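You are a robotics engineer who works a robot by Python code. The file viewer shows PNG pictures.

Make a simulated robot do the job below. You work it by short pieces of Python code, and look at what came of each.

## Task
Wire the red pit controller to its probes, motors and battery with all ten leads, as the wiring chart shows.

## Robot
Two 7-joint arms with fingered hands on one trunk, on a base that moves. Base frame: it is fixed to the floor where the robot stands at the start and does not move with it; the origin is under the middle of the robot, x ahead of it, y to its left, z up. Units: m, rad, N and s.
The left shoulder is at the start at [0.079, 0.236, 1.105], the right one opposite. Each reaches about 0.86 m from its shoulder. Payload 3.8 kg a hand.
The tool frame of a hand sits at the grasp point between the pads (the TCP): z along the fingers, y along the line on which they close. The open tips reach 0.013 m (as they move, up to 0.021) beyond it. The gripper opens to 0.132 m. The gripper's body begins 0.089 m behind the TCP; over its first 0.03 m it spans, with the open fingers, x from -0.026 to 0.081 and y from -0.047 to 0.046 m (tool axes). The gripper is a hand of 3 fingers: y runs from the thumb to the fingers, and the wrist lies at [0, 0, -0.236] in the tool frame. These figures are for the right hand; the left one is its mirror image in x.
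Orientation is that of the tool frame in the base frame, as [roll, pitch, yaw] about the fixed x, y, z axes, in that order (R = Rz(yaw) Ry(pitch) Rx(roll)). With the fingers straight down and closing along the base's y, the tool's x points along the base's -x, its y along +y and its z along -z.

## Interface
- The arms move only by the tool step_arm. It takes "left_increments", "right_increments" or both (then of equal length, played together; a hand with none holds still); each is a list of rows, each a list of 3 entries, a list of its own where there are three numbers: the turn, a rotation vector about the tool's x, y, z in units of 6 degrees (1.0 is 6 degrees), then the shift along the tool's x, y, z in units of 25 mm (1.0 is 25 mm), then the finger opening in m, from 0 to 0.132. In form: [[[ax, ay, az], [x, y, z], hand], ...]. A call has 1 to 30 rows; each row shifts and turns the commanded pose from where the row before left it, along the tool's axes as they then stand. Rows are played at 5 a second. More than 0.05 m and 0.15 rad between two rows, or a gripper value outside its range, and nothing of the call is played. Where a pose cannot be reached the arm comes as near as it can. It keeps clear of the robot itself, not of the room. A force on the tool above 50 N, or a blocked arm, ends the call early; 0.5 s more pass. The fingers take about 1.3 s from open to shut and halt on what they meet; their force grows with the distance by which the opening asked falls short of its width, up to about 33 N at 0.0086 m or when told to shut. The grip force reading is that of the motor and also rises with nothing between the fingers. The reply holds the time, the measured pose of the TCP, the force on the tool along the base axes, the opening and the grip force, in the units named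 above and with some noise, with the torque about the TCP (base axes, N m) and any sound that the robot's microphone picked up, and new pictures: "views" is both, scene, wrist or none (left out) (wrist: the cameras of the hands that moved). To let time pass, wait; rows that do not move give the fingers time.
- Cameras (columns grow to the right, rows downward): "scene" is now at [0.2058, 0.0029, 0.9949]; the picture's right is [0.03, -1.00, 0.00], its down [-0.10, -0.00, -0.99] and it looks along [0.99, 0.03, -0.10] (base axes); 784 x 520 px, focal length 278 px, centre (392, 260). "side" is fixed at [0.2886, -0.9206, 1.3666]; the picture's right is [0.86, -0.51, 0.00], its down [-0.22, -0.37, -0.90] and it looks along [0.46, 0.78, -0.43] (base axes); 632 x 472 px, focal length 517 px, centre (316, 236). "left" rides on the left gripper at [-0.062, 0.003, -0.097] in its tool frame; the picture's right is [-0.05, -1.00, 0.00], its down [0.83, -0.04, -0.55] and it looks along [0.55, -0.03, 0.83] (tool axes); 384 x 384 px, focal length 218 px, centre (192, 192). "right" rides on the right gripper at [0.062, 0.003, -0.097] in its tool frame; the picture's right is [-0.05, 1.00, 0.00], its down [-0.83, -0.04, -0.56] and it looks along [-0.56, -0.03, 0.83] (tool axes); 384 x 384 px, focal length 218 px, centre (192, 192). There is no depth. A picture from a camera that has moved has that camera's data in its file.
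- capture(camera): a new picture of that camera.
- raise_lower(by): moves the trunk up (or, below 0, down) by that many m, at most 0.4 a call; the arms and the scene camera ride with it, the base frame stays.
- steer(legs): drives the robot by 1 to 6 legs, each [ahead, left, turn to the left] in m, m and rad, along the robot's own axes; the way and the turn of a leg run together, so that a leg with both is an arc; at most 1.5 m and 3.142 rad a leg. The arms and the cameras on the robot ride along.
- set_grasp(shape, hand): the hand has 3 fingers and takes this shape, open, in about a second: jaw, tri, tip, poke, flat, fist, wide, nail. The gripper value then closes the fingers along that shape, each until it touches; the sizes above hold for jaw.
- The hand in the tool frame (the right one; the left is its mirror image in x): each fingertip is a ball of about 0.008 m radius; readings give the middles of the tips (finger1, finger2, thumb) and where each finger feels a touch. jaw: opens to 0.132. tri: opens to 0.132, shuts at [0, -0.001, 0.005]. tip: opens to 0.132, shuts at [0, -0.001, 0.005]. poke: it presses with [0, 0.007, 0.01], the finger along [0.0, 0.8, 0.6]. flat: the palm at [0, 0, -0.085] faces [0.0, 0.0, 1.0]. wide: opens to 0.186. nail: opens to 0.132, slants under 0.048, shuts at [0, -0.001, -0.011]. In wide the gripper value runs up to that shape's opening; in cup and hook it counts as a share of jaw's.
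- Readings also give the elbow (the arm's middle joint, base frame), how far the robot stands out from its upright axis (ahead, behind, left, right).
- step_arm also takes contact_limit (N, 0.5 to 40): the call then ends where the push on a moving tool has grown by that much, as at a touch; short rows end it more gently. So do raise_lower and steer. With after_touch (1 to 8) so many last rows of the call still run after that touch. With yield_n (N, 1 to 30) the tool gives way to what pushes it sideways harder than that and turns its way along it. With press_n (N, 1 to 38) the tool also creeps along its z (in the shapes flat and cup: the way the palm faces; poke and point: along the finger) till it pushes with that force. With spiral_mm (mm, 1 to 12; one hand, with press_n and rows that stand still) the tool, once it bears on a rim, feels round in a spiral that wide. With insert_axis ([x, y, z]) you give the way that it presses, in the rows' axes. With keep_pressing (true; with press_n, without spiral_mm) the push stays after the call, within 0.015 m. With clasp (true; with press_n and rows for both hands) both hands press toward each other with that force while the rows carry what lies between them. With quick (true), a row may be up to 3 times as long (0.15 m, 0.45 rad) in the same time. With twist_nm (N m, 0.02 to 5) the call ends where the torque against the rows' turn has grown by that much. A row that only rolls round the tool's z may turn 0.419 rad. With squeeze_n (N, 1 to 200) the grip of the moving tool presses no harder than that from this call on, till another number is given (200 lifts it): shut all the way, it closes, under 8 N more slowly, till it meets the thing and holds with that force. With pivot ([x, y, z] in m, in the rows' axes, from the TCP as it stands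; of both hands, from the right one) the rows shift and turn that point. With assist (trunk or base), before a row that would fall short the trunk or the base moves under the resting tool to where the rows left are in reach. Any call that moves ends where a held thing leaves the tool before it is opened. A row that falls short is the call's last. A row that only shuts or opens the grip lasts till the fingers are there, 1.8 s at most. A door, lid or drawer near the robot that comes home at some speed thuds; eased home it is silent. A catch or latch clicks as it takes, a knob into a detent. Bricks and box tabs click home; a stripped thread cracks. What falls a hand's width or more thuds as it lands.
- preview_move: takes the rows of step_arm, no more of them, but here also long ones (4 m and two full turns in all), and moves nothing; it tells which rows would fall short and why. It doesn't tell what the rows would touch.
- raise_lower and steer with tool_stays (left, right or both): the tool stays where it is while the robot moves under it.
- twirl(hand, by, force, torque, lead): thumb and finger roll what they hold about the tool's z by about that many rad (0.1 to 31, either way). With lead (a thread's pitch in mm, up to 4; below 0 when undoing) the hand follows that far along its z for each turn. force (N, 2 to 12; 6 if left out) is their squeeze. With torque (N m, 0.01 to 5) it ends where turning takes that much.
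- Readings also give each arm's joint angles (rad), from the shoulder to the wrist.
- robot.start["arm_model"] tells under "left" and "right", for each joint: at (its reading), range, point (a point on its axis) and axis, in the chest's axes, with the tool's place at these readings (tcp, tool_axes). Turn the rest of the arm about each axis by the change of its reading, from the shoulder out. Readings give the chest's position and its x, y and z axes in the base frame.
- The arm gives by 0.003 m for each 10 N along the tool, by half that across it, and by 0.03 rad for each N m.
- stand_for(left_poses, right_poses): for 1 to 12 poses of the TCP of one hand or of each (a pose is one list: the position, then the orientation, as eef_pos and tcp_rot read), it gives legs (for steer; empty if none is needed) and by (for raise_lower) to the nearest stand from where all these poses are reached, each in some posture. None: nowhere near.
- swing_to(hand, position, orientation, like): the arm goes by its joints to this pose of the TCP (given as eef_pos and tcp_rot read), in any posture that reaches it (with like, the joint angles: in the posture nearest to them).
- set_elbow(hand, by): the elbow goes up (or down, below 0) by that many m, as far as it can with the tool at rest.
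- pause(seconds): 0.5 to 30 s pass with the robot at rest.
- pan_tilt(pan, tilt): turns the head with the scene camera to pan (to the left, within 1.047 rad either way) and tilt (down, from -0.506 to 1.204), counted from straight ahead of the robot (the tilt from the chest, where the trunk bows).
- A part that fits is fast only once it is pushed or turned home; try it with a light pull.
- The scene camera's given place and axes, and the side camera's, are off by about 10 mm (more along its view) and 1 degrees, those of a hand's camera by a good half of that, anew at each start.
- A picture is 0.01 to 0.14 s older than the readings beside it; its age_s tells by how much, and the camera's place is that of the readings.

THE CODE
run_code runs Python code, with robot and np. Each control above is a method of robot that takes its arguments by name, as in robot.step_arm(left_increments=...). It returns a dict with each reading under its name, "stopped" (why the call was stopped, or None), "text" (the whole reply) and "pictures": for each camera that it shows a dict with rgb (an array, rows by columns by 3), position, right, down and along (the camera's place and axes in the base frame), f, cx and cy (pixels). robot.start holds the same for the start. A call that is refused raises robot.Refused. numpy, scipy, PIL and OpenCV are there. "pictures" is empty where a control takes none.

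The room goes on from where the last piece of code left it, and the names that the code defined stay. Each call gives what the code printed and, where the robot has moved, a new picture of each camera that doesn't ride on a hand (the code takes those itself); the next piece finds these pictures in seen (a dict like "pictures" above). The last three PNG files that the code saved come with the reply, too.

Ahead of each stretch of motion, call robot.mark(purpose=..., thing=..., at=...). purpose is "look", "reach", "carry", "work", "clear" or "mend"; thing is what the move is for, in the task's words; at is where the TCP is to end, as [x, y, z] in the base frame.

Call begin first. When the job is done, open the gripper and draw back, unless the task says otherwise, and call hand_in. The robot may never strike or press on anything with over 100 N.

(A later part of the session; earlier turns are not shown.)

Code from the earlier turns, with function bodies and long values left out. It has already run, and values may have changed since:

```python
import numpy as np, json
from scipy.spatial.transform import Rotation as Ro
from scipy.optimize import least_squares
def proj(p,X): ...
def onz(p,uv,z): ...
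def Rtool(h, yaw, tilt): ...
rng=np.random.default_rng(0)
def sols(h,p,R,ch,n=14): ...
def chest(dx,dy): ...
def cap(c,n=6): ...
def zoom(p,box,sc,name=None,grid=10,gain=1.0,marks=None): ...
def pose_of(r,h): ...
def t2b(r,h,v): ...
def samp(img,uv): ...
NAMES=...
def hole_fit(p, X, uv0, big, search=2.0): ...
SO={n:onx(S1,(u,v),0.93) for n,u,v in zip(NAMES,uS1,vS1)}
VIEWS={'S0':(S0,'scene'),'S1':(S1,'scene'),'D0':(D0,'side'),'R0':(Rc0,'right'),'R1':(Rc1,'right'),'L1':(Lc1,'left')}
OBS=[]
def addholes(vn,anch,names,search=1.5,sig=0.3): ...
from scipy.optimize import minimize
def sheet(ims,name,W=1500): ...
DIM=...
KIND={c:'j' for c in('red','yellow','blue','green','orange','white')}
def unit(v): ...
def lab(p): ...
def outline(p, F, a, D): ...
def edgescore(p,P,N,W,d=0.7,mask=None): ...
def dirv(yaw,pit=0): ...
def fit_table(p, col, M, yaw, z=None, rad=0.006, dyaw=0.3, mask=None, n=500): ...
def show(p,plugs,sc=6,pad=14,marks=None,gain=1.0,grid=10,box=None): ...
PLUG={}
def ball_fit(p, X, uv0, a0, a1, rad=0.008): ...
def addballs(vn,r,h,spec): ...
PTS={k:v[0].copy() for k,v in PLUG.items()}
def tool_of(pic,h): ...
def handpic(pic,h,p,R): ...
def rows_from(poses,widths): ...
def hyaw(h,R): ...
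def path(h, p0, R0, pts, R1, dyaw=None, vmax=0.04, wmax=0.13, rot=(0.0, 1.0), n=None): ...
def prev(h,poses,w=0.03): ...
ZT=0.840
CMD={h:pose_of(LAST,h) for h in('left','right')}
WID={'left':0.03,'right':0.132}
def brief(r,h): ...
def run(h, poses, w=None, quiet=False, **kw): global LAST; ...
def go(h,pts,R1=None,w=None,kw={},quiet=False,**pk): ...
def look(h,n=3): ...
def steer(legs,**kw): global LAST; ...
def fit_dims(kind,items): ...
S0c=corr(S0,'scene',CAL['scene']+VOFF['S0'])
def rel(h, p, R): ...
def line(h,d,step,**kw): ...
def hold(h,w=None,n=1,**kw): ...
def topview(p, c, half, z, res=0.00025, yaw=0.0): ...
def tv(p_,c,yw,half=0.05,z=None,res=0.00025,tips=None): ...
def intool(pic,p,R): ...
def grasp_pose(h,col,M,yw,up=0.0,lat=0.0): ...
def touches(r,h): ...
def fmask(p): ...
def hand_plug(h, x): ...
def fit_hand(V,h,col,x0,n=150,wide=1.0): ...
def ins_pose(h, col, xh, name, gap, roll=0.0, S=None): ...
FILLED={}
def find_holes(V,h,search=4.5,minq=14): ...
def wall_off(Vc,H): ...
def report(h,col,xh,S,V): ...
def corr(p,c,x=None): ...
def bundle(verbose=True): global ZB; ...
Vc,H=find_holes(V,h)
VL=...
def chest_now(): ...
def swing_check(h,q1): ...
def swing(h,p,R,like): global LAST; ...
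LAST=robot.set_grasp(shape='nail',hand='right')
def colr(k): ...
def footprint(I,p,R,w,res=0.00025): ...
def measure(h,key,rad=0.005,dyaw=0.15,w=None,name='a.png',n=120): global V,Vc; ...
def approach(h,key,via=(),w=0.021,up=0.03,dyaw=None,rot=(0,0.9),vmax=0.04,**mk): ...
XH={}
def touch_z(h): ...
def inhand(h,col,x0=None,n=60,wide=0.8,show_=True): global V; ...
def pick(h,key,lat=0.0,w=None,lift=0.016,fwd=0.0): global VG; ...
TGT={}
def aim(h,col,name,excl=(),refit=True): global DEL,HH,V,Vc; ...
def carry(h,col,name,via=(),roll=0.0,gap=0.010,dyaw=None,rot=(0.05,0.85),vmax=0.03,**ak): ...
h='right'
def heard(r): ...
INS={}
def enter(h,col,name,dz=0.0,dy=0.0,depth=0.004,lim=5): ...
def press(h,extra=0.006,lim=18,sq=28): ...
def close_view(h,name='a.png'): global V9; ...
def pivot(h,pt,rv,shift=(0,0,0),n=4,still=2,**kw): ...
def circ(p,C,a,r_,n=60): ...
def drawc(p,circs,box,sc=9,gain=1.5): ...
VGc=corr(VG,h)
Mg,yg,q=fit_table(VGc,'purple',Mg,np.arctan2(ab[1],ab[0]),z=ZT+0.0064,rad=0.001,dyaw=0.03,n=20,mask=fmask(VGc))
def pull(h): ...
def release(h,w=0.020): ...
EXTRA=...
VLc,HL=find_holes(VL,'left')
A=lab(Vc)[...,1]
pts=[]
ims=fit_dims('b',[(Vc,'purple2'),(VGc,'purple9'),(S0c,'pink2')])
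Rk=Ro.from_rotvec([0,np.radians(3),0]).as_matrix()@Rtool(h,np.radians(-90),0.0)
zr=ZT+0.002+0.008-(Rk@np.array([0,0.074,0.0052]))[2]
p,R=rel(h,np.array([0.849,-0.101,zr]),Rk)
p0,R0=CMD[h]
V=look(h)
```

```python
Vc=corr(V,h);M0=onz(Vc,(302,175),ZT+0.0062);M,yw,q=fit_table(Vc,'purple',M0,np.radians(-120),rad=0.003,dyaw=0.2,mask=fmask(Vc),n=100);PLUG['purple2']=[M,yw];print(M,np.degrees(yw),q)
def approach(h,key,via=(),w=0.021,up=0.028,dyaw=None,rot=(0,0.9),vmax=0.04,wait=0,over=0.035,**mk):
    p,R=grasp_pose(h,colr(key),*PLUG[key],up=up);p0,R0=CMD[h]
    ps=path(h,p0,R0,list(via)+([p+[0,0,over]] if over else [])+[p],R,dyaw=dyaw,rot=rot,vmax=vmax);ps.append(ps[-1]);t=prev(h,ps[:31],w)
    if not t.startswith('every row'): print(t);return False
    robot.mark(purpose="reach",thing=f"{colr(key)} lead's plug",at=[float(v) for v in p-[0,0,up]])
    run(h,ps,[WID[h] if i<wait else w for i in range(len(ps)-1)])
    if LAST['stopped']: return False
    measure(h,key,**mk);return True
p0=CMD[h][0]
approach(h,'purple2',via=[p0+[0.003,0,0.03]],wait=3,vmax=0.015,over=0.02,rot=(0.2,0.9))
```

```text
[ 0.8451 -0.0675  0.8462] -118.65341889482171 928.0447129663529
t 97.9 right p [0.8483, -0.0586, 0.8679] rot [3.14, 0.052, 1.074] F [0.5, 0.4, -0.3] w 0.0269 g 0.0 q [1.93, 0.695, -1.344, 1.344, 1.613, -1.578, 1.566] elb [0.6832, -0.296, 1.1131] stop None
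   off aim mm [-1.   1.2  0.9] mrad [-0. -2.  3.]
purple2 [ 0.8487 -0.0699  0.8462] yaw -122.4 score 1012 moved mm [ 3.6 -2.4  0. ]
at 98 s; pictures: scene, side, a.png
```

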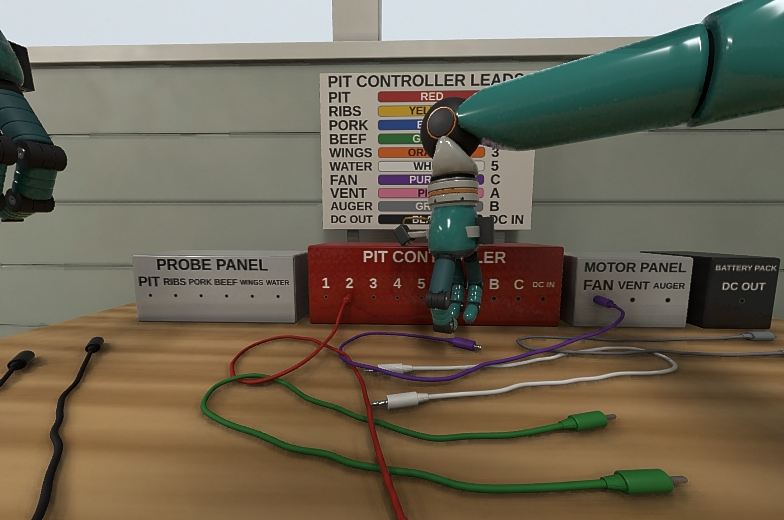

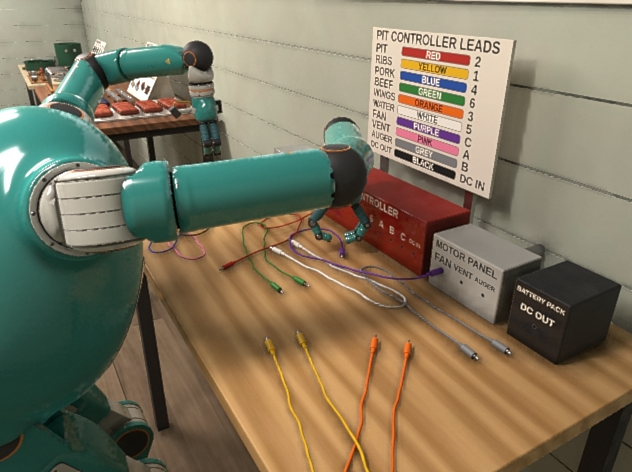

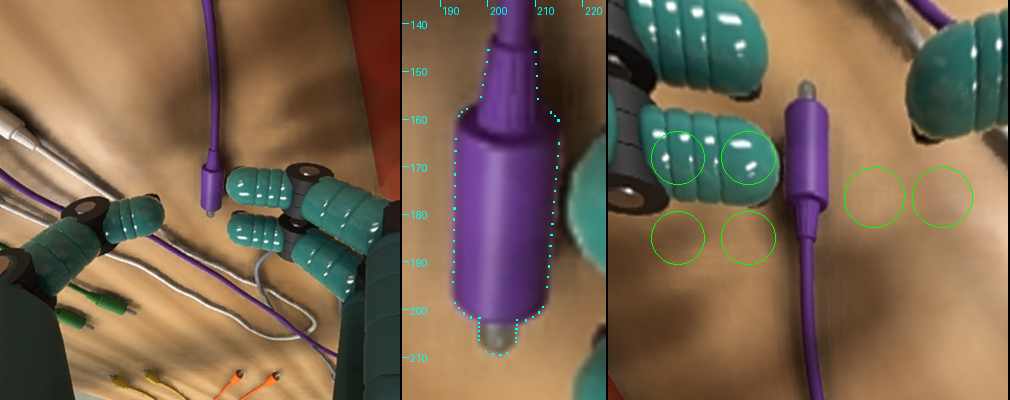

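```python
XG={}
def to_hand(h,col,M,yw,tool):
    p,R=tool;a=R.T@dirv(yw);F=R.T@(M+dirv(yw)*DIM[KIND[col]]['L']/2-p);s_=F[0]/a[0];O=F-a*s_
    return np.array([s_,O[1],np.arctan2(a[1],abs(a[0])),-np.arcsin(a[2]),O[2]])
def fmt(x): return 's %.1f y %.1f yaw %.1f pitch %.1f z0 %.1f'%(x[0]*1e3,x[1]*1e3,np.degrees(x[2]),np.degrees(x[3]),x[4]*1e3)
def fit_free(V,h,col,x0,free,n=40,sp=(0.002,0.001,0.06,0.1,0.004)):
    Vt=intool(corr(V,h),*V['tool']);lab(Vt);D=DIM[KIND[col]];mk=fmask(Vt);x0=np.array(x0,float);free=list(free)
    def full(y): x=x0.copy();x[free]=y;return x
    f=lambda y,d:-edgescore(Vt,*outline(Vt,*hand_plug(h,full(y)),D),d,mk)
    C=[x0[free]]+[x0[free]+rng.uniform(-1,1,len(free))*np.array(sp)[free] for i in range(n)];v=[f(c,1.5) for c in C];best=None
    for i in np.argsort(v)[:3]:
        y=C[i]
        for d in(1.3,0.7):
            o=minimize(f,y,args=(d,),method='Nelder-Mead',options=dict(initial_simplex=np.vstack([y,y+np.diag(np.array([5e-4,4e-4,0.02,0.03,6e-4])[free])]),xatol=5e-5,fatol=0.3));y=o.x
        if best is None or o.fun<best.fun:best=o
    return full(best.x),Vt,-best.fun
def pick(h,key,lat=0.0,w=None,lift=0.016,fwd=0.0,high=None):
    global VG,V
    col=colr(key);w=WID[h] if w is None else w;rb=DIM[KIND[col]]['rb']
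    def target(up):
        g,R=grasp_pose(h,col,*PLUG[key],up=up,lat=lat);return rel(h,g+dirv(PLUG[key][1])*fwd,R)
    p,R=target(0.002 if high is None else high+0.001);p0,R0=CMD[h]
    run(h,path(h,p0,R0,[p+[0,0,0.4*(p0[2]-p[2])],p],R,vmax=0.012,rot=(0,0.6)),w,quiet=True)
    if LAST['stopped']: brief(LAST,h);return False
    V=look(h,2);Vc=corr(V,h);M,yw,q=fit_table(Vc,col,*PLUG[key],z=ZT+rb,rad=0.002,dyaw=0.04,mask=fmask(Vc),n=25);PLUG[key]=[M,yw]
    p0,R0=CMD[h];d=target(0)[0]-p0;d[2]=0;print('down',LAST[h+'_eef_pos'],LAST[h+'_wrist_force'],'still off',(d*1000).round(1),'score',round(q))
    if np.linalg.norm(d)>0.007: return False
    if np.linalg.norm(d)<0.0008: d*=0
    if high is None: run(h,[(p0,R0)]+[(p0+d,R0)]*8,[w]*4+[0.0]*4,press_n=3,squeeze_n=5,quiet=True)
    else: run(h,[(p0,R0)]+[(p0+d,R0)]*5,[w]+[0.0]*4,squeeze_n=5,quiet=True)
    print('shut',LAST[h+'_eef_pos'],LAST[h+'_mean force'],LAST[h+'_width'],LAST[h+'_gripper_force'],LAST.get(h+'_touch'))
    if touch_z(h)[1]<3: hold(h,0.0,3,quiet=True,**({'press_n':3} if high is None else {}));print('shut2',LAST[h+'_eef_pos'],LAST[h+'_width'],LAST.get(h+'_touch'))
    VG=look(h,2);x0=to_hand(h,col,M,yw,VG['tool']);x0[1]=-0.0005;XG[h],_,q=fit_free(VG,h,col,x0,(0,1,2),30,(0.002,0.001,0.14,0,0));print('on table:',fmt(XG[h]),round(q))
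    robot.mark(purpose="carry",thing=f"{col} lead's plug",at=[float(v) for v in CMD[h][0]+[0,0,lift]])
    line(h,[0,0,lift*0.6],0.004,quiet=True)
    if LAST['stopped']: brief(LAST,h);return False
    p0,R0=CMD[h];run(h,[(p0+[0,0,lift*0.4*t],R0) for t in(0,0.4,0.8,1,1)],squeeze_n=28,quiet=True)
    print('lifted',LAST[h+'_width'],LAST[h+'_gripper_force'],LAST.get(h+'_touch'),LAST['stopped'])
    z0,nt=touch_z(h);V=look(h)
    if z0 is None: sheet([zoom(V,(110,120,280,270),3)],'a.png');return False
    x0=XG[h].copy();x0[4]=max(x0[4],z0);XH[h],Vt,q=fit_free(V,h,col,x0,(1,2,3,4),50);print('in hand:',fmt(XH[h]),round(q),'touch z %.1f'%(z0*1e3))
    sheet([show(intool(corr(VG,h),*VG['tool']),[(col,*hand_plug(h,XG[h]))],4.4,box=(160,155,225,250),gain=1.3),show(Vt,[(col,*hand_plug(h,XH[h]))],4.4,box=(160,155,225,250),gain=1.3),zoom(V,(0,0,384,384),418/384,grid=0)],'a.png')
    return True
pick(h,'purple2')
```

```text
down [0.8538, -0.0622, 0.8418] [0.3, -1.2, -0.2] still off [-0.4 -0.2  0. ] score 877
shut [0.8532, -0.0635, 0.8371] [0.23, -0.03, 1.24] 0.0076 5.5 [[0.0117, 0.0082, -0.0066], [-0.0113, 0.0044, -0.009], [0.0001, -0.0077, -0.0113]]
on table: s 22.6 y -0.7 yaw -4.7 pitch -3.1 z0 -9.1 613
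lifted 0.0054 27.9 [[0.0105, 0.0036, -0.0105], [-0.0113, 0.0057, -0.0093], [0.0003, -0.0064, -0.0118]] None
in hand: s 22.6 y -0.0 yaw -5.0 pitch 0.6 z0 -8.4 590 touch z -10.5
at 104 s; pictures: scene, side, a.png
```

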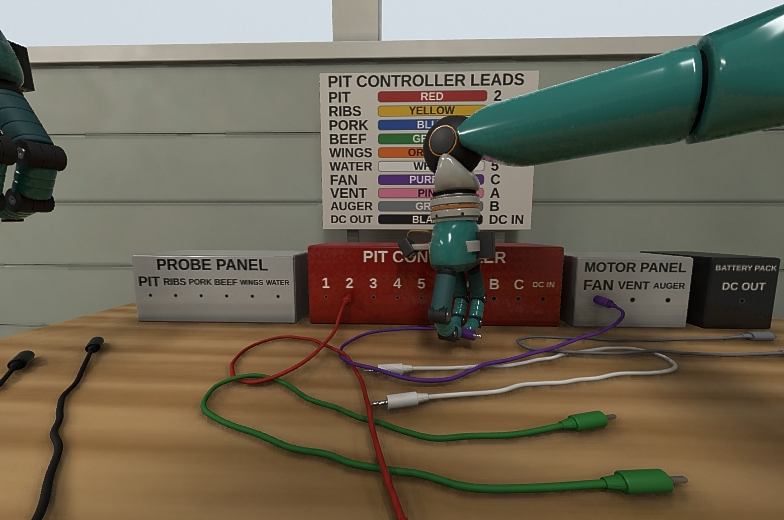

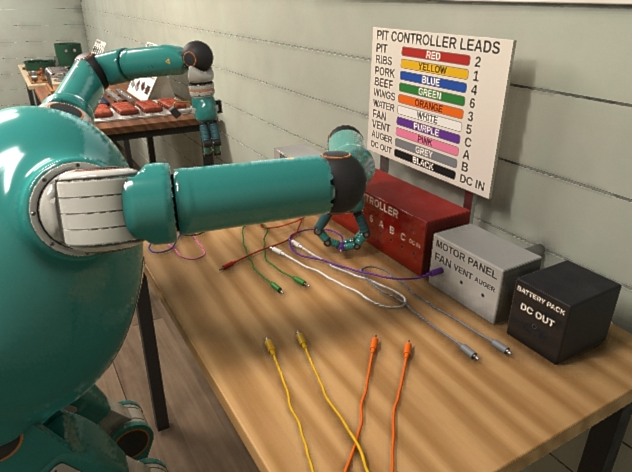

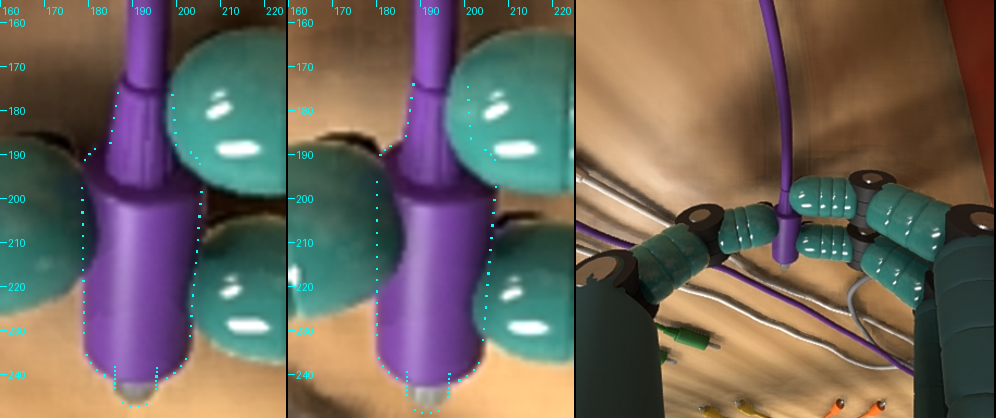

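```python
def axis_prof(V,h,col,x,vs):
    Vt=intool(corr(V,h),*V['tool']);F,a=hand_plug(h,x);A=proj(Vt,np.array([F-a*0.036,F+a*0.012]));L=lab(V)
    u=A[0,0]+(vs-A[0,1])*(A[1,0]-A[0,0])/(A[1,1]-A[0,1]);g=0
    for du in(-2,-1,0,1,2):
        f=lambda dv:np.stack([samp(L[...,k],np.stack([u+du,vs+dv],1)) for k in range(3)],1)
        g=g+np.linalg.norm(f(0.5)-f(-0.5),axis=1)
    return np.sqrt(g)
def feat_v(Vt,h,col,x):
    D=DIM[KIND[col]];F,a=hand_plug(h,x);upv=unit(np.array([0,0,-1.])+a*a[2])
    return proj(Vt,np.array([F-a*(D['L']+0.009)+upv*0.0025,F-a*D['L']+upv*D['rb'],F+upv*D['rb'],F+a*D['lp']]))[:,1]
def track(V0,x0,V1,h,col,x1=None,rng_=9,quiet=False):
    # x0 is the pose in picture V0; returns the pose in V1 from how the rear and front edges moved (no slide along the plug assumed)
    x1=np.array(x0 if x1 is None else x1);x1,Vt,q=fit_free(V1,h,col,x1,(1,2),15,(0,0.001,0.05,0,0));fv=feat_v(Vt,h,col,x0);sh=[];cs=[]
    for lo,hi in((fv[0]-4,fv[1]+4),(fv[2]-5,fv[3]+4)):
        vs=np.arange(lo,hi,0.2);g0=axis_prof(V0,h,col,x0,vs);ds=np.arange(-rng_,min(rng_,4),0.1)
        c=[np.corrcoef(g0,axis_prof(V1,h,col,x1,vs+d))[0,1] for d in ds];sh.append(ds[np.argmax(c)]);cs.append(max(c))
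    def f(y):
        x=x1.copy();x[0]=x0[0];x[3:5]=y;v=feat_v(Vt,h,col,x)-fv;return [(v[0]+v[1])/2-sh[0],(v[2]+v[3])/2-sh[1]]
    x=x1.copy();x[0]=x0[0];x[3:5]=least_squares(f,x0[3:5],x_scale=[0.02,0.001]).x
    x,Vt,q=fit_free(V1,h,col,x,(1,2),0)
    if not quiet: print('edges moved px',np.round(sh,1),'match',np.round(cs,2),'->',fmt(x))
    return x,Vt
XH[h],Vt=track(VG,XG[h],V,h,'purple',XH[h]);VH={h:V}
def aim(h,col,name,excl=(),refit=True):
    global V,Vc,HH
    V=look(h);Vc,HH=find_holes(V,h)
    HH={n:v for n,v in HH.items() if n not in excl and abs(SO[n][1]-SO[name][1])<0.13}
    if name in HH:
        d0=HH[name][2];HH={n:v for n,v in HH.items() if abs(v[2][1]-d0[1])<1.0 and abs(v[2][0]-d0[0])<3.0}
    d=wall_off(Vc,HH) if HH else np.zeros(3);old=XH[h].copy();S=SO[name]+d;TGT[h]=S;report(h,col,old,S,V)
    if refit: XH[h],Vt=track(VH[h],old,V,h,col,rng_=4);report(h,col,XH[h],S,V)
    Vt=intool(Vc,*V['tool']);uv=proj(Vc,S)
    sheet([zoom(V,(60,110,330,330),1.8,grid=0,marks=[tuple(v[0]) for v in HH.values()]),show(Vt,[(col,*hand_plug(h,XH[h]))],-400,8,gain=1.3,marks=[tuple(uv)])],'a.png')
    return old
p0=CMD[h][0]
old=carry(h,'purple','C',via=[p0+[-0.01,-0.005,0.04],[0.835,-0.13,0.90]])
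```

```text
edges moved px [-0.3  0.7] match [0.86 0.97] -> s 22.6 y -0.1 yaw -4.7 pitch -2.1 z0 -9.2
t 108.3 right p [0.8922, -0.1687, 0.8749] rot [3.139, 0.04, -3.063] F [-0.9, 0.3, -0.9] w 0.0053 g 28.3 q [1.843, 0.929, -1.271, 1.353, 1.578, -1.531, -0.819] elb [0.6587, -0.3709, 1.1125] stop None
   right_touch: [[0.011, 0.0039, -0.0098], [-0.0109, 0.0056, -0.0097], [-0.0002, -0.0054, -0.0111]]
   off aim mm [-0.3  0.8 -0.9] mrad [ 6. -4. -4.]
holes ['B', 'C', 'DCIN'] offset mm [-0.3  0.1  0.4] res px [ 0.   0.4 -0.1 -0.3  0.  -0. ]
socket minus pin tip mm [10.1 -0.5  1.2] plug yaw, pitch deg [-0.2  0.2]
edges moved px [-0.1  0.1] match [0.76 0.95] -> s 22.6 y -0.1 yaw -4.9 pitch -1.8 z0 -9.2
socket minus pin tip mm [10.1 -0.5  1.1] plug yaw, pitch deg [-0.4  0.4]
at 110 s; pictures: scene, side, a.png
```

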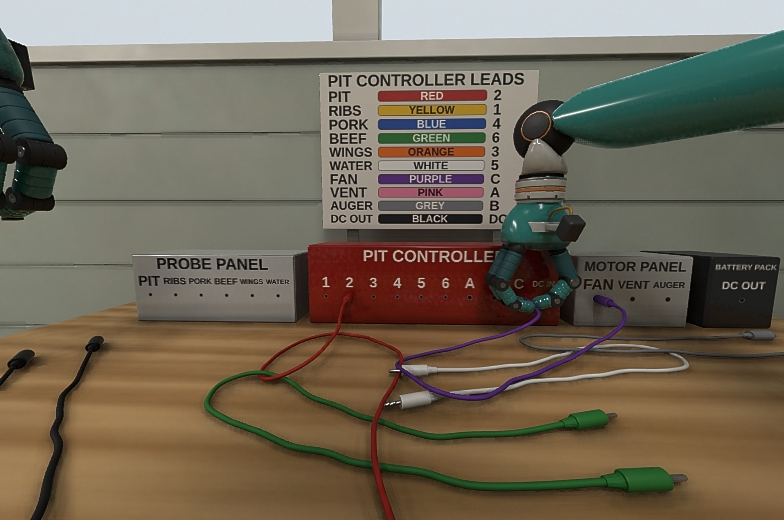

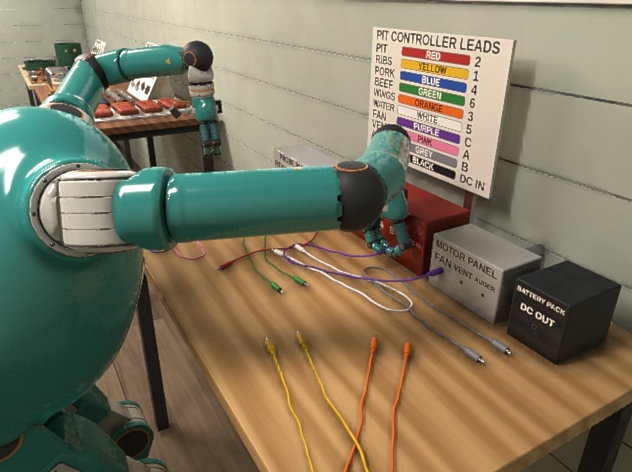

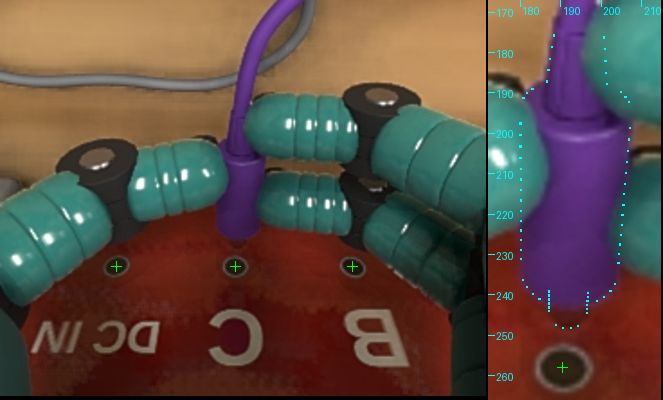

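```python
def ent_view(h,name='a.png'):
    global V9;V9=look(h,2);col=INS[h]['col'];x,Vt=track(V,XH[h],V9,h,col,rng_=5)
    sheet([zoom(v,(165,175,220,270),4.5,grid=10,gain=1.7) for v in(V,V9)],name)
if enter(h,'purple','C',lim=3.0,depth=0.0035): ok=press(h)
ent_view(h)
```

```text
enter: depth 2.1 F [-1.3, 0.8, 0.1] stopped []
edges moved px [-0.6 -0.7] match [0.85 0.96] -> s 22.6 y -0.1 yaw -4.5 pitch -1.9 z0 -8.7
at 114 s; pictures: scene, side, a.png
```

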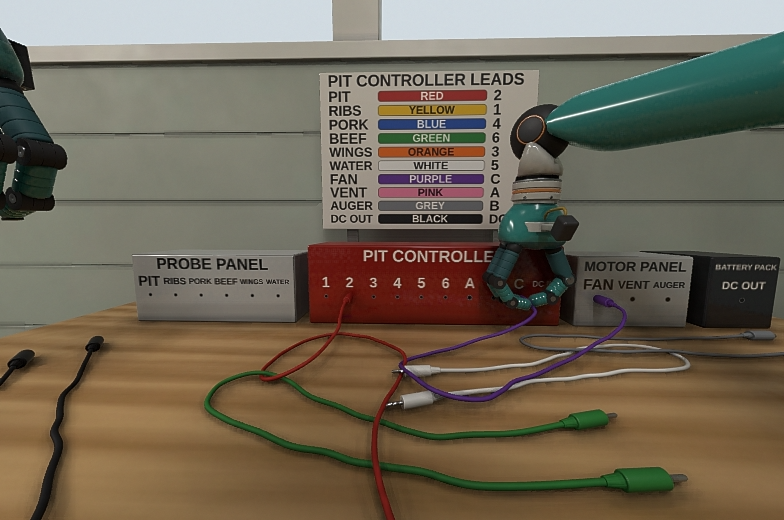

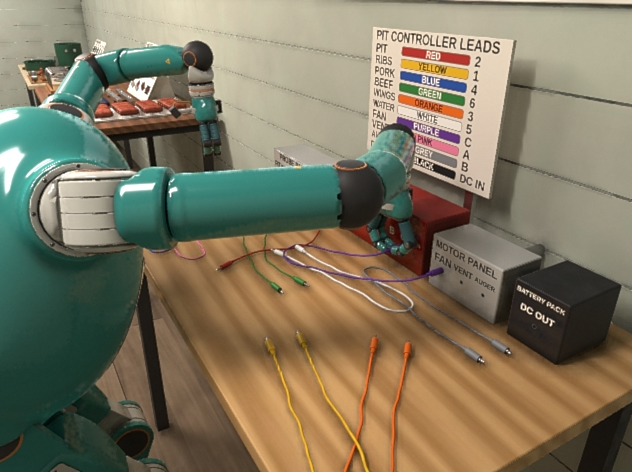

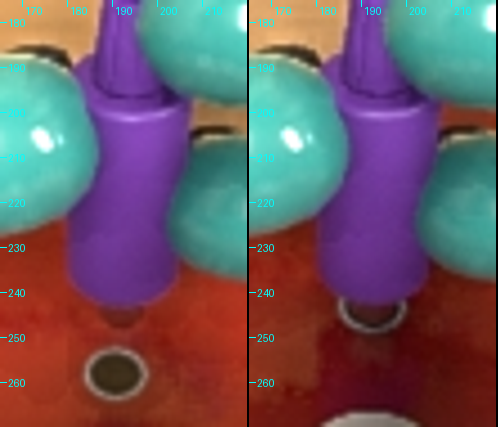

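```python
ok=press(h,extra=0.0055,sq=30)
ent_view(h)
```

```text
press: to home -1.5 F [-10.2, -0.2, 0.87]  ['heard: snap'] [[0.0102, 0.0037, -0.0088], [-0.0113, 0.0055, -0.0102], [-0.0015, -0.0062, -0.0112]]
edges moved px [-2.1 -1.2] match [0.78 0.9 ] -> s 22.6 y 0.2 yaw -4.3 pitch -0.6 z0 -7.8
at 116 s; pictures: scene, side, a.png
```

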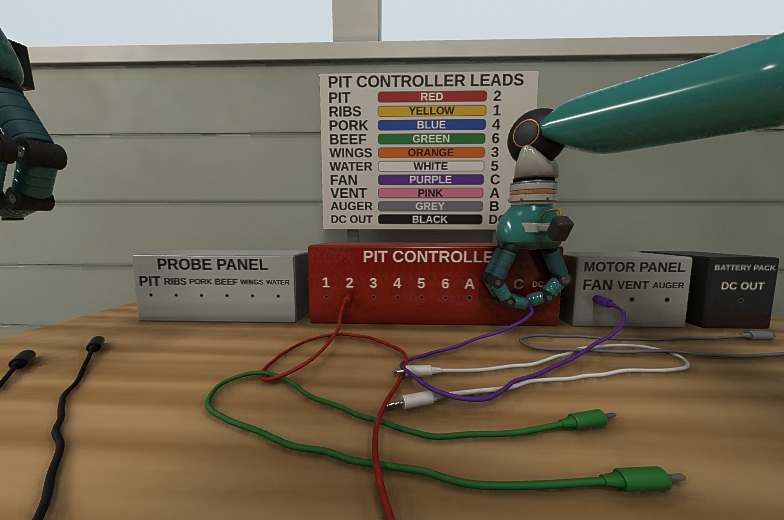

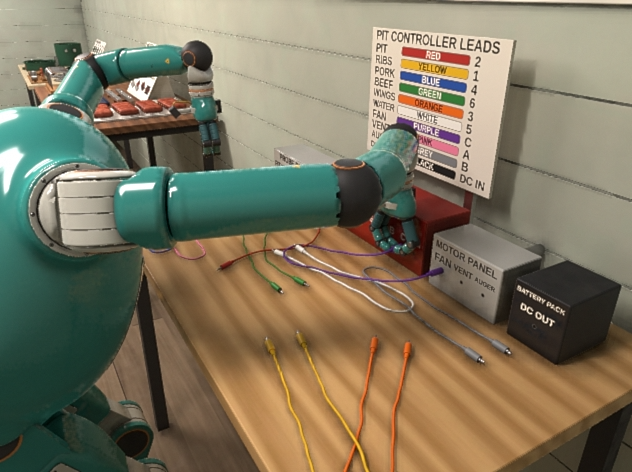

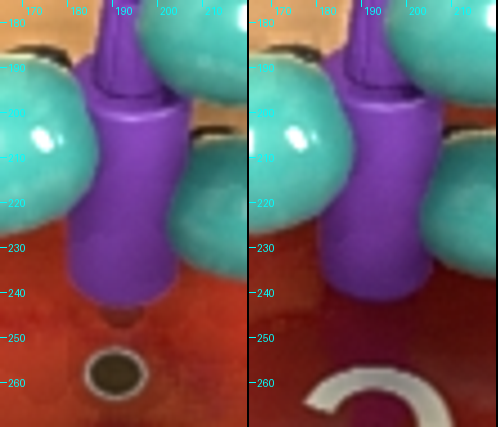

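```python
def relocate(key,cam='side',uv=None,rad=0.012,dyaw=0.3,yaw=None,pic=None):
    p=corr(pic if pic is not None else cap(cam,3),cam);rb=DIM[KIND[colr(key)]]['rb'];M0,y0=PLUG[key]
    if uv is not None: M0=onz(p,uv,ZT+rb);rad=min(rad,0.005)
    M,yw,q=fit_table(p,colr(key),M0,y0 if yaw is None else np.radians(yaw),z=ZT+rb,rad=rad,dyaw=dyaw,n=250);print(key,M,round(np.degrees(yw)),round(q),'moved',((M-PLUG[key][0])*1000).round(0));PLUG[key]=[M,yw]
    return show(p,[(colr(key),M+dirv(yw)*0.0125,dirv(yw))],-200,6,grid=0)
relocate('grey1',uv=(472,355));relocate('grey2',uv=(500,346))
if pull(h)>1.2:
    via=release(h)
    approach(h,'grey1',via=via+[[0.85,-0.30,0.95]],rot=(0.2,0.9))
```

```text
grey1 [ 0.8378 -0.4701  0.8462] -90 712 moved [  1. -11.  -0.]
grey2 [ 0.8908 -0.4745  0.8462] -89 659 moved [ 1.  1. -0.]
pull [-0.43, 0.22, -0.36] [] [0.9116, -0.1696, 0.8757]
at 117 s; pictures: scene, side
```

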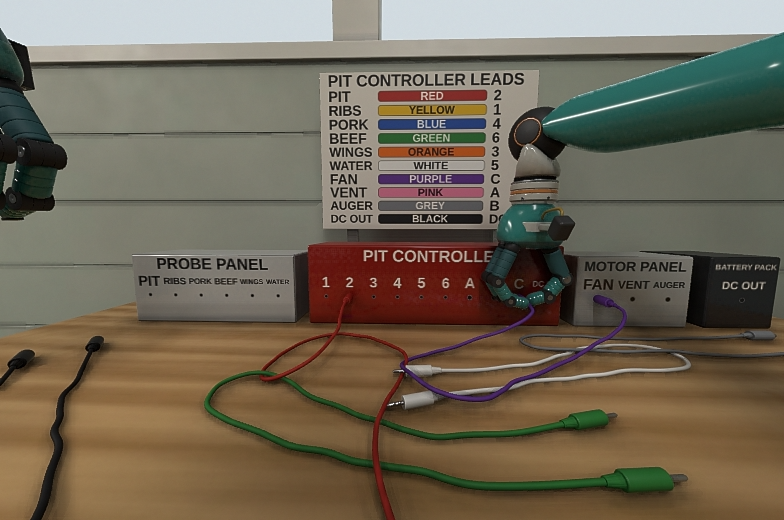

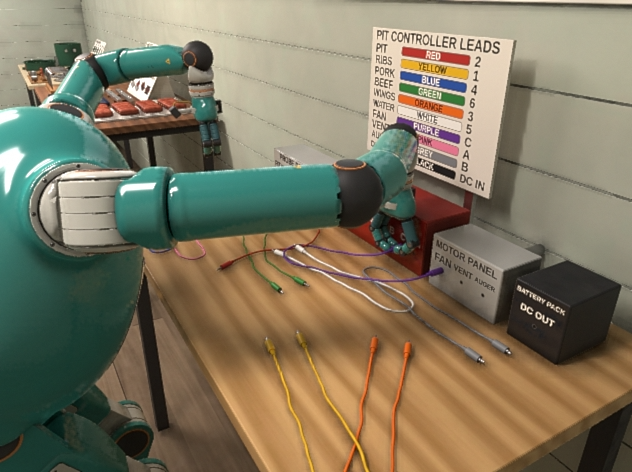

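```python
def pull(h):
    for it in range(2):
        F=LAST.get(h+'_mean force',LAST[h+'_wrist_force'])[0];b=(-F+3.2)/2200;p0,R0=CMD[h]
        run(h,[(p0,R0)]+[(p0-[b*t,0,0],R0) for t in((0.5,0.9,1,1,1) if b>0.003 else (1,1,1))],0.0,quiet=True);Fp=LAST[h+'_mean force'];print('pull',Fp,heard(LAST),LAST[h+'_eef_pos'])
        if Fp[0]>1.5: break
    return Fp[0]
if pull(h)>1.5:
    via=release(h)
    approach(h,'grey1',via=via+[[0.85,-0.30,0.95]],rot=(0.2,0.9))
```

```text
pull [4.76, 0.34, -0.06] [] [0.911, -0.1693, 0.8752]
released 0.0206 [-0.4, 0.5, 0.2] None []
t 122.9 right p [0.8386, -0.4625, 0.8684] rot [-3.134, 0.06, 1.577] F [0.7, -0.2, -0.1] w 0.0207 g 0.2 q [1.679, 1.47, -1.307, 1.358, 1.669, -1.475, 0.279] elb [0.5484, -0.5038, 1.1352] stop None
   off aim mm [ 0.9 -1.1  1.4] mrad [-8.  8.  2.]
grey1 [ 0.8351 -0.4722  0.8462] yaw -88.3 score 419 moved mm [-2.7 -2.1  0. ]
at 123 s; pictures: scene, side, a.png
```

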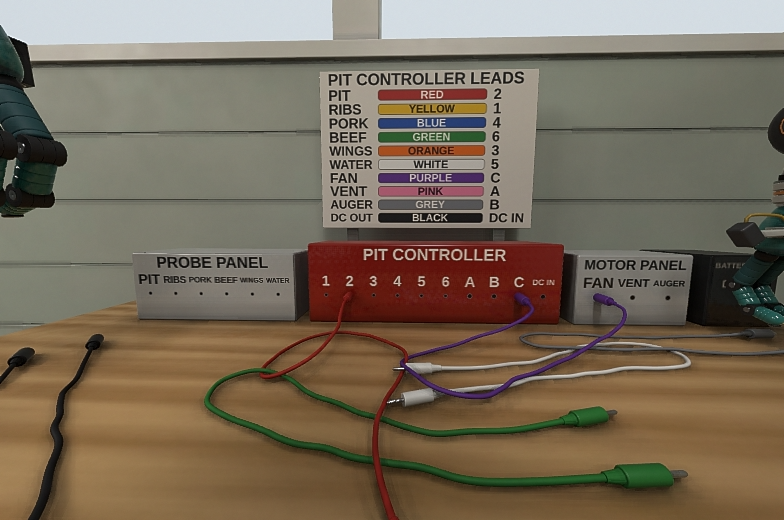

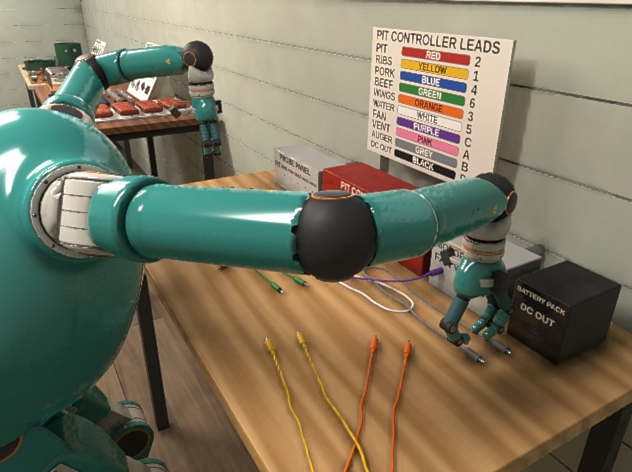

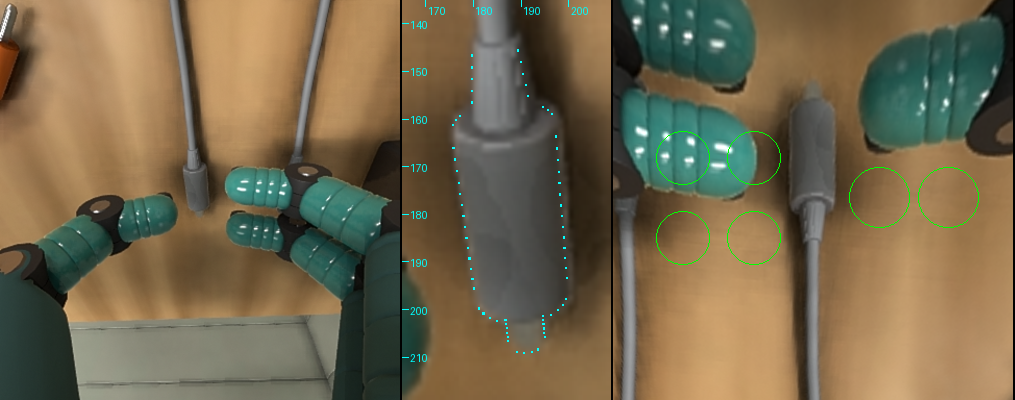

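```python
def pick(h,key,lat=0.0,w=None,lift=0.016,fwd=0.0,high=None):
    global VG,V
    col=colr(key);w=WID[h] if w is None else w;rb=DIM[KIND[col]]['rb']
    def target(up):
        g,R=grasp_pose(h,col,*PLUG[key],up=up,lat=lat);return rel(h,g+dirv(PLUG[key][1])*fwd,R)
    p,R=target(0.002 if high is None else high+0.001);p0,R0=CMD[h]
    run(h,path(h,p0,R0,[p+[0,0,0.4*(p0[2]-p[2])],p],R,vmax=0.012,rot=(0,0.6)),w,quiet=True)
    if LAST['stopped']: brief(LAST,h);return False
    V=look(h,2);Vc=corr(V,h);M,yw,q=fit_table(Vc,col,*PLUG[key],z=ZT+rb,rad=0.002,dyaw=0.04,mask=fmask(Vc),n=25);PLUG[key]=[M,yw]
    p0,R0=CMD[h];d=target(0)[0]-p0;d[2]=0;print('down',LAST[h+'_eef_pos'],LAST[h+'_wrist_force'],'still off',(d*1000).round(1),'score',round(q))
    if np.linalg.norm(d)>0.007 or LAST[h+'_wrist_force'][2]>4: show(Vc,[(col,M+dirv(yw)*0.0125,dirv(yw))],-500,40).save('b.png');return False
    if np.linalg.norm(d)<0.0008: d*=0
    if high is None: run(h,[(p0,R0)]+[(p0+d,R0)]*8,[w]*4+[0.0]*4,press_n=3,squeeze_n=5,quiet=True)
    else: run(h,[(p0,R0)]+[(p0+d,R0)]*5,[w]+[0.0]*4,squeeze_n=5,quiet=True)
    print('shut',LAST[h+'_eef_pos'],LAST[h+'_mean force'],LAST[h+'_width'],LAST[h+'_gripper_force'],LAST.get(h+'_touch'))
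    if touch_z(h)[1]<3: hold(h,0.0,3,quiet=True,**({'press_n':3} if high is None else {}));print('shut2',LAST[h+'_eef_pos'],LAST[h+'_width'],LAST.get(h+'_touch'))
    VG=look(h,2);x0=to_hand(h,col,M,yw,VG['tool']);x0[1]=-0.0005;x0[2]=-0.05;XG[h],_,q=fit_free(VG,h,col,x0,(0,1,2),40,(0.002,0.001,0.1,0,0));print('on table:',fmt(XG[h]),round(q))
    robot.mark(purpose="carry",thing=f"{col} lead's plug",at=[float(v) for v in CMD[h][0]+[0,0,lift]])
    line(h,[0,0,lift*0.6],0.004,quiet=True)
    if LAST['stopped']: brief(LAST,h);return False
    p0,R0=CMD[h];run(h,[(p0+[0,0,lift*0.4*t],R0) for t in(0,0.4,0.8,1,1)],squeeze_n=28,quiet=True)
    print('lifted',LAST[h+'_width'],LAST[h+'_gripper_force'],LAST.get(h+'_touch'),LAST['stopped'])
    z0,nt=touch_z(h);V=look(h);VH[h]=V
    if z0 is None: sheet([zoom(V,(110,120,280,270),3)],'b.png');return False
    XH[h],Vt=track(VG,XG[h],V,h,col,rng_=10)
    sheet([show(intool(corr(VG,h),*VG['tool']),[(col,*hand_plug(h,XG[h]))],3.6,box=(160,155,225,250),gain=1.3),show(Vt,[(col,*hand_plug(h,XH[h]))],3.6,box=(160,155,225,250),gain=1.3)],'b.png')
    return nt==3 and abs(XH[h][3])<0.2 and abs(XH[h][2])<0.2 and 0.0185<XH[h][0]<0.026
if pick(h,'grey1'):
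    p0=CMD[h][0]
    old=carry(h,'grey','B',via=[p0+[-0.01,0.01,0.06],[0.80,-0.33,0.94],[0.81,-0.16,0.925]],roll=np.radians(-20),vmax=0.035)
```

```text
down [0.8356, -0.4646, 0.8411] [-0.1, 0.1, 0.5] still off [0.4 1.7 0. ] score 434
shut [0.8353, -0.4622, 0.8369] [0.36, -0.22, 1.9] 0.0077 5.1 [[0.0118, 0.0068, -0.0075], [-0.0115, 0.005, -0.01], [0.0005, -0.0067, -0.0117]]
on table: s 23.2 y -1.2 yaw -3.7 pitch -2.9 z0 -9.3 287
lifted 0.0048 27.7 [[0.0107, 0.0039, -0.0099], [-0.0115, 0.0054, -0.0099], [0.0, -0.0058, -0.0107]] None
edges moved px [-1.  -0.2] match [0.85 0.96] -> s 23.2 y -0.4 yaw -3.5 pitch -2.0 z0 -8.8
t 133.4 right p [0.8923, -0.1374, 0.8773] rot [-2.788, 0.009, -3.076] F [-0.5, 0.1, 0.3] w 0.0042 g 28.0 q [2.021, 0.667, -1.504, 1.187, 1.504, -1.705, -0.695] elb [0.6851, -0.2764, 1.1358] stop None
   right_touch: [[0.0114, 0.003, -0.0096], [-0.0104, 0.0052, -0.01], [-0.0009, -0.0061, -0.0095]]
   off aim mm [ 0.7 -2.2  0.7] mrad [-3.  2. -3.]
holes ['A', 'B'] offset mm [0.7 0.  1.1] res px [-0.   0.2  0.  -0.3]
socket minus pin tip mm [10.   2.2  0.4] plug yaw, pitch deg [-0.2 -0.1]
edges moved px [-0.9 -4. ] match [0.84 0.74] -> s 23.2 y -0.3 yaw -5.2 pitch -5.1 z0 -7.4
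socket minus pin tip mm [10.   4.1  3.1] plug yaw, pitch deg [-2.8 -2.5]
at 133 s; pictures: scene, side, b.png, a.png
```

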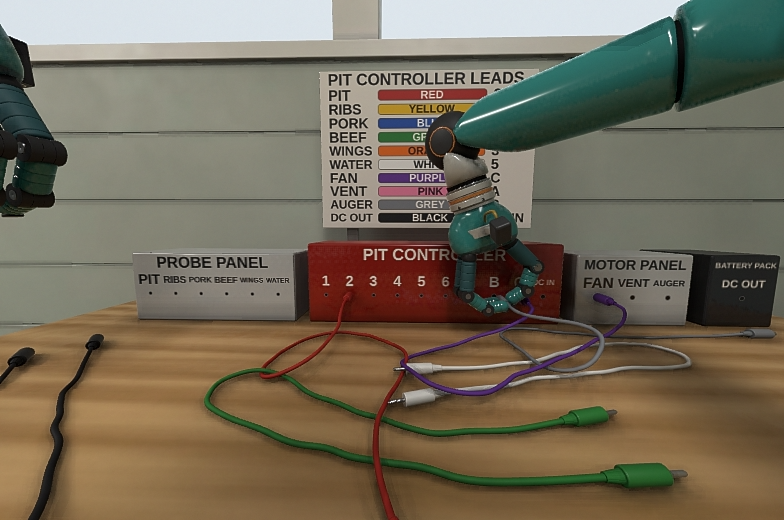

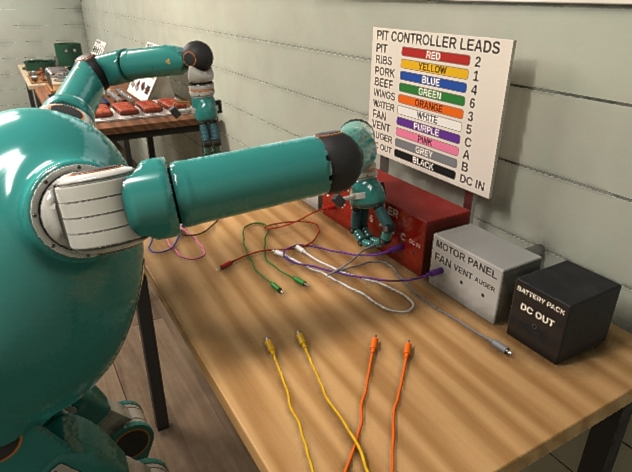

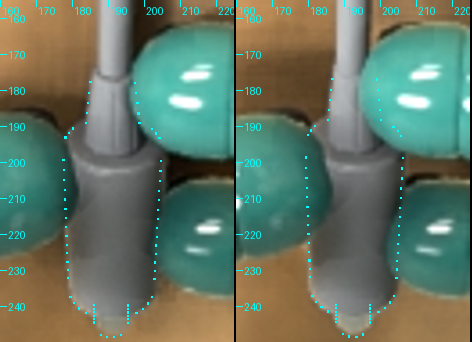

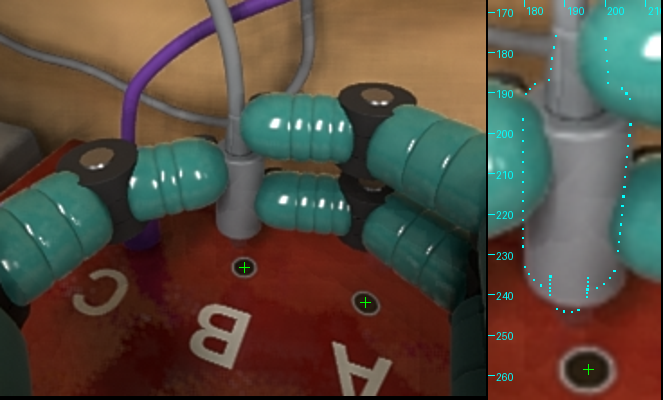

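```python
def track(V0,x0,V1,h,col,x1=None,rng_=9,quiet=False,tip=True):
    x1=np.array(x0 if x1 is None else x1);x1,Vt,q=fit_free(V1,h,col,x1,(1,2),15,(0,0.001,0.05,0,0));fv=feat_v(Vt,h,col,x0);sh=[];cs=[]
    for lo,hi in((fv[0]-4,fv[1]+4),(fv[2]-6,fv[3]+4 if tip else fv[2]+3.5)):
        vs=np.arange(lo,hi,0.2);g0=axis_prof(V0,h,col,x0,vs);ds=np.arange(-rng_,min(rng_,4),0.1)
        c=[np.corrcoef(g0,axis_prof(V1,h,col,x1,vs+d))[0,1] for d in ds];sh.append(ds[np.argmax(c)]);cs.append(max(c))
    def f(y):
        x=x1.copy();x[0]=x0[0];x[3:5]=y;v=feat_v(Vt,h,col,x)-fv;return [(v[0]+v[1])/2-sh[0],((v[2]+v[3])/2 if tip else v[2])-sh[1]]
    x=x1.copy();x[0]=x0[0];x[3:5]=least_squares(f,x0[3:5],x_scale=[0.02,0.001]).x
    x,Vt,q=fit_free(V1,h,col,x,(1,2),0)
    if not quiet: print('edges moved px',np.round(sh,1),'match',np.round(cs,2),'->',fmt(x))
    return x,Vt
def aim(h,col,name,excl=(),refit=True):
    global V,Vc,HH
    V=look(h);Vc,HH=find_holes(V,h)
    HH={n:v for n,v in HH.items() if n not in excl and abs(SO[n][1]-SO[name][1])<0.13}
    if name in HH:
        d0=HH[name][2];HH={n:v for n,v in HH.items() if abs(v[2][1]-d0[1])<1.2 and abs(v[2][0]-d0[0])<3.0}
    d=wall_off(Vc,HH) if HH else np.zeros(3);old=XH[h].copy();S=SO[name]+d;TGT[h]=S;report(h,col,old,S,V)
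    if refit:
        x,Vt=track(VH[h],old,V,h,col,rng_=3,tip=False);XH[h]=(x+old)/2 if abs(x[3]-old[3])<0.03 else x;XH[h][1:3]=x[1:3];report(h,col,XH[h],S,V)
    Vt=intool(Vc,*V['tool']);uv=proj(Vc,S)
    sheet([zoom(V,(60,110,330,330),1.55,grid=0,marks=[tuple(v[0]) for v in HH.values()]),show(Vt,[(col,*hand_plug(h,XH[h]))],-342,8,gain=1.3,marks=[tuple(uv)])],'a.png')
    return old
def ent_view(h,name='a.png'):
    global V9;V9=look(h,2);col=INS[h]['col'];x,Vt=track(V,XH[h],V9,h,col,rng_=4,tip=False)
    if name: sheet([zoom(v,(160,175,220,270),3.6,grid=10,gain=1.7) for v in(V,V9)],name)
    return x
def insert(h,col,name,dz=0.0,dy=0.0):
    enter(h,col,name,lim=3.0,depth=0.0035,dz=dz,dy=dy);dep=LAST[h+'_eef_pos'][0]-INS[h]['wall'];F=LAST[h+'_wrist_force']
    x=ent_view(h)
    if dep<0.0012 or abs(x[3]-XH[h][3])>0.035: print('not in cleanly');return False
    ok=press(h,extra=0.0055,sq=30);ent_view(h);return ok
XH[h]=old;aim(h,'grey','B')
F,a=hand_plug(h,XH[h]);e=TGT[h]-(V['tool'][0]+V['tool'][1]@(F+a*DIM['b']['lp']))
if abs(e[2])<0.0015: ok=insert(h,'grey','B')
```

```text
holes ['A', 'B'] offset mm [0.7 0.  1.1] res px [-0.   0.2  0.  -0.3]
socket minus pin tip mm [10.   2.2  0.4] plug yaw, pitch deg [-0.2 -0.1]
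edges moved px [-0.9  0.3] match [0.84 0.85] -> s 23.2 y -0.2 yaw -4.1 pitch -0.3 z0 -8.5
socket minus pin tip mm [10.   2.3  0.1] plug yaw, pitch deg [-0.5  0.9]
enter: depth 0.8 F [1.5, -1.5, -0.5] stopped []
edges moved px [-0.6 -1.2] match [0.89 0.96] -> s 23.2 y -0.7 yaw -4.5 pitch -1.7 z0 -8.1
not in cleanly
at 136 s; pictures: scene, side, a.png
```

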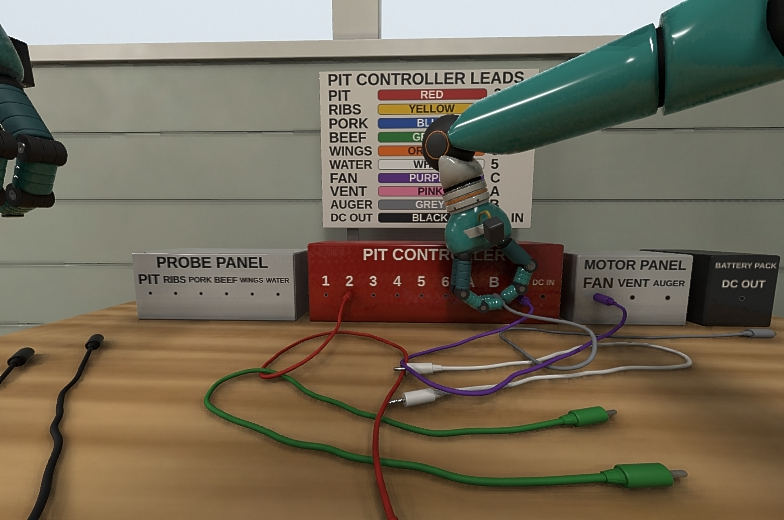

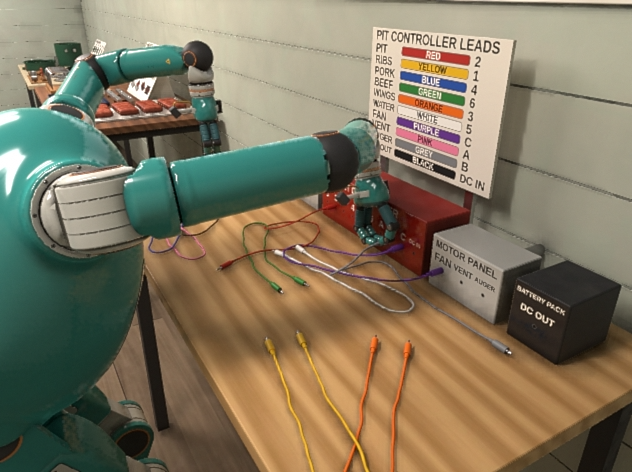

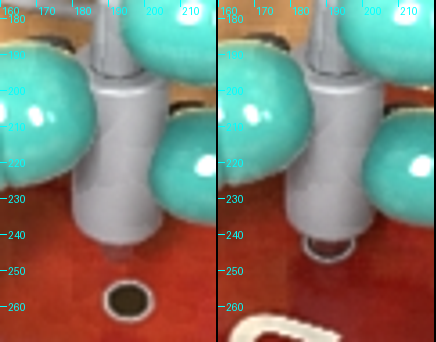

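```python
def press(h,extra=0.0055,lim=20,sq=30):
    p0,R0=CMD[h];F=np.array(LAST[h+'_wrist_force']);lat=np.clip(np.where(np.abs(F)>1.1,F/3000,0),-0.001,0.001);lat[0]=0
    go_=INS[h]['home']-LAST[h+'_eef_pos'][0]+extra+F[0]/2500*(F[0]>0);n=max(2,int(np.ceil(go_/0.0016)))
    run(h,[(p0,R0)]+[(p0+lat+[go_*i/n,0,0],R0) for i in list(range(1,n+1))+[n,n]],0.0,contact_limit=lim,squeeze_n=sq,quiet=True)
    print('press: to home %.1f'%((INS[h]['home']-LAST[h+'_eef_pos'][0])*1000),'F',LAST.get(h+'_mean force',LAST[h+'_wrist_force']),'stopped' if LAST['stopped'] else '',heard(LAST),LAST.get(h+'_touch'))
    return any('snap' in l or 'click' in l for l in heard(LAST))
ok=press(h);ent_view(h)
if ok: held=pull(h)
```

```text
press: to home -0.7 F [-15.07, -3.1, 1.48]  ['heard: snap'] [[0.0101, 0.0024, -0.008], [-0.0104, 0.0051, -0.0086], [-0.0004, -0.0065, -0.0089]]
edges moved px [-1.9 -2. ] match [0.83 0.92] -> s 23.2 y -1.0 yaw -4.1 pitch -0.8 z0 -7.2
pull [2.77, -0.79, 2.12] [] [0.9095, -0.1342, 0.8769]
at 139 s; pictures: scene, side, a.png
```

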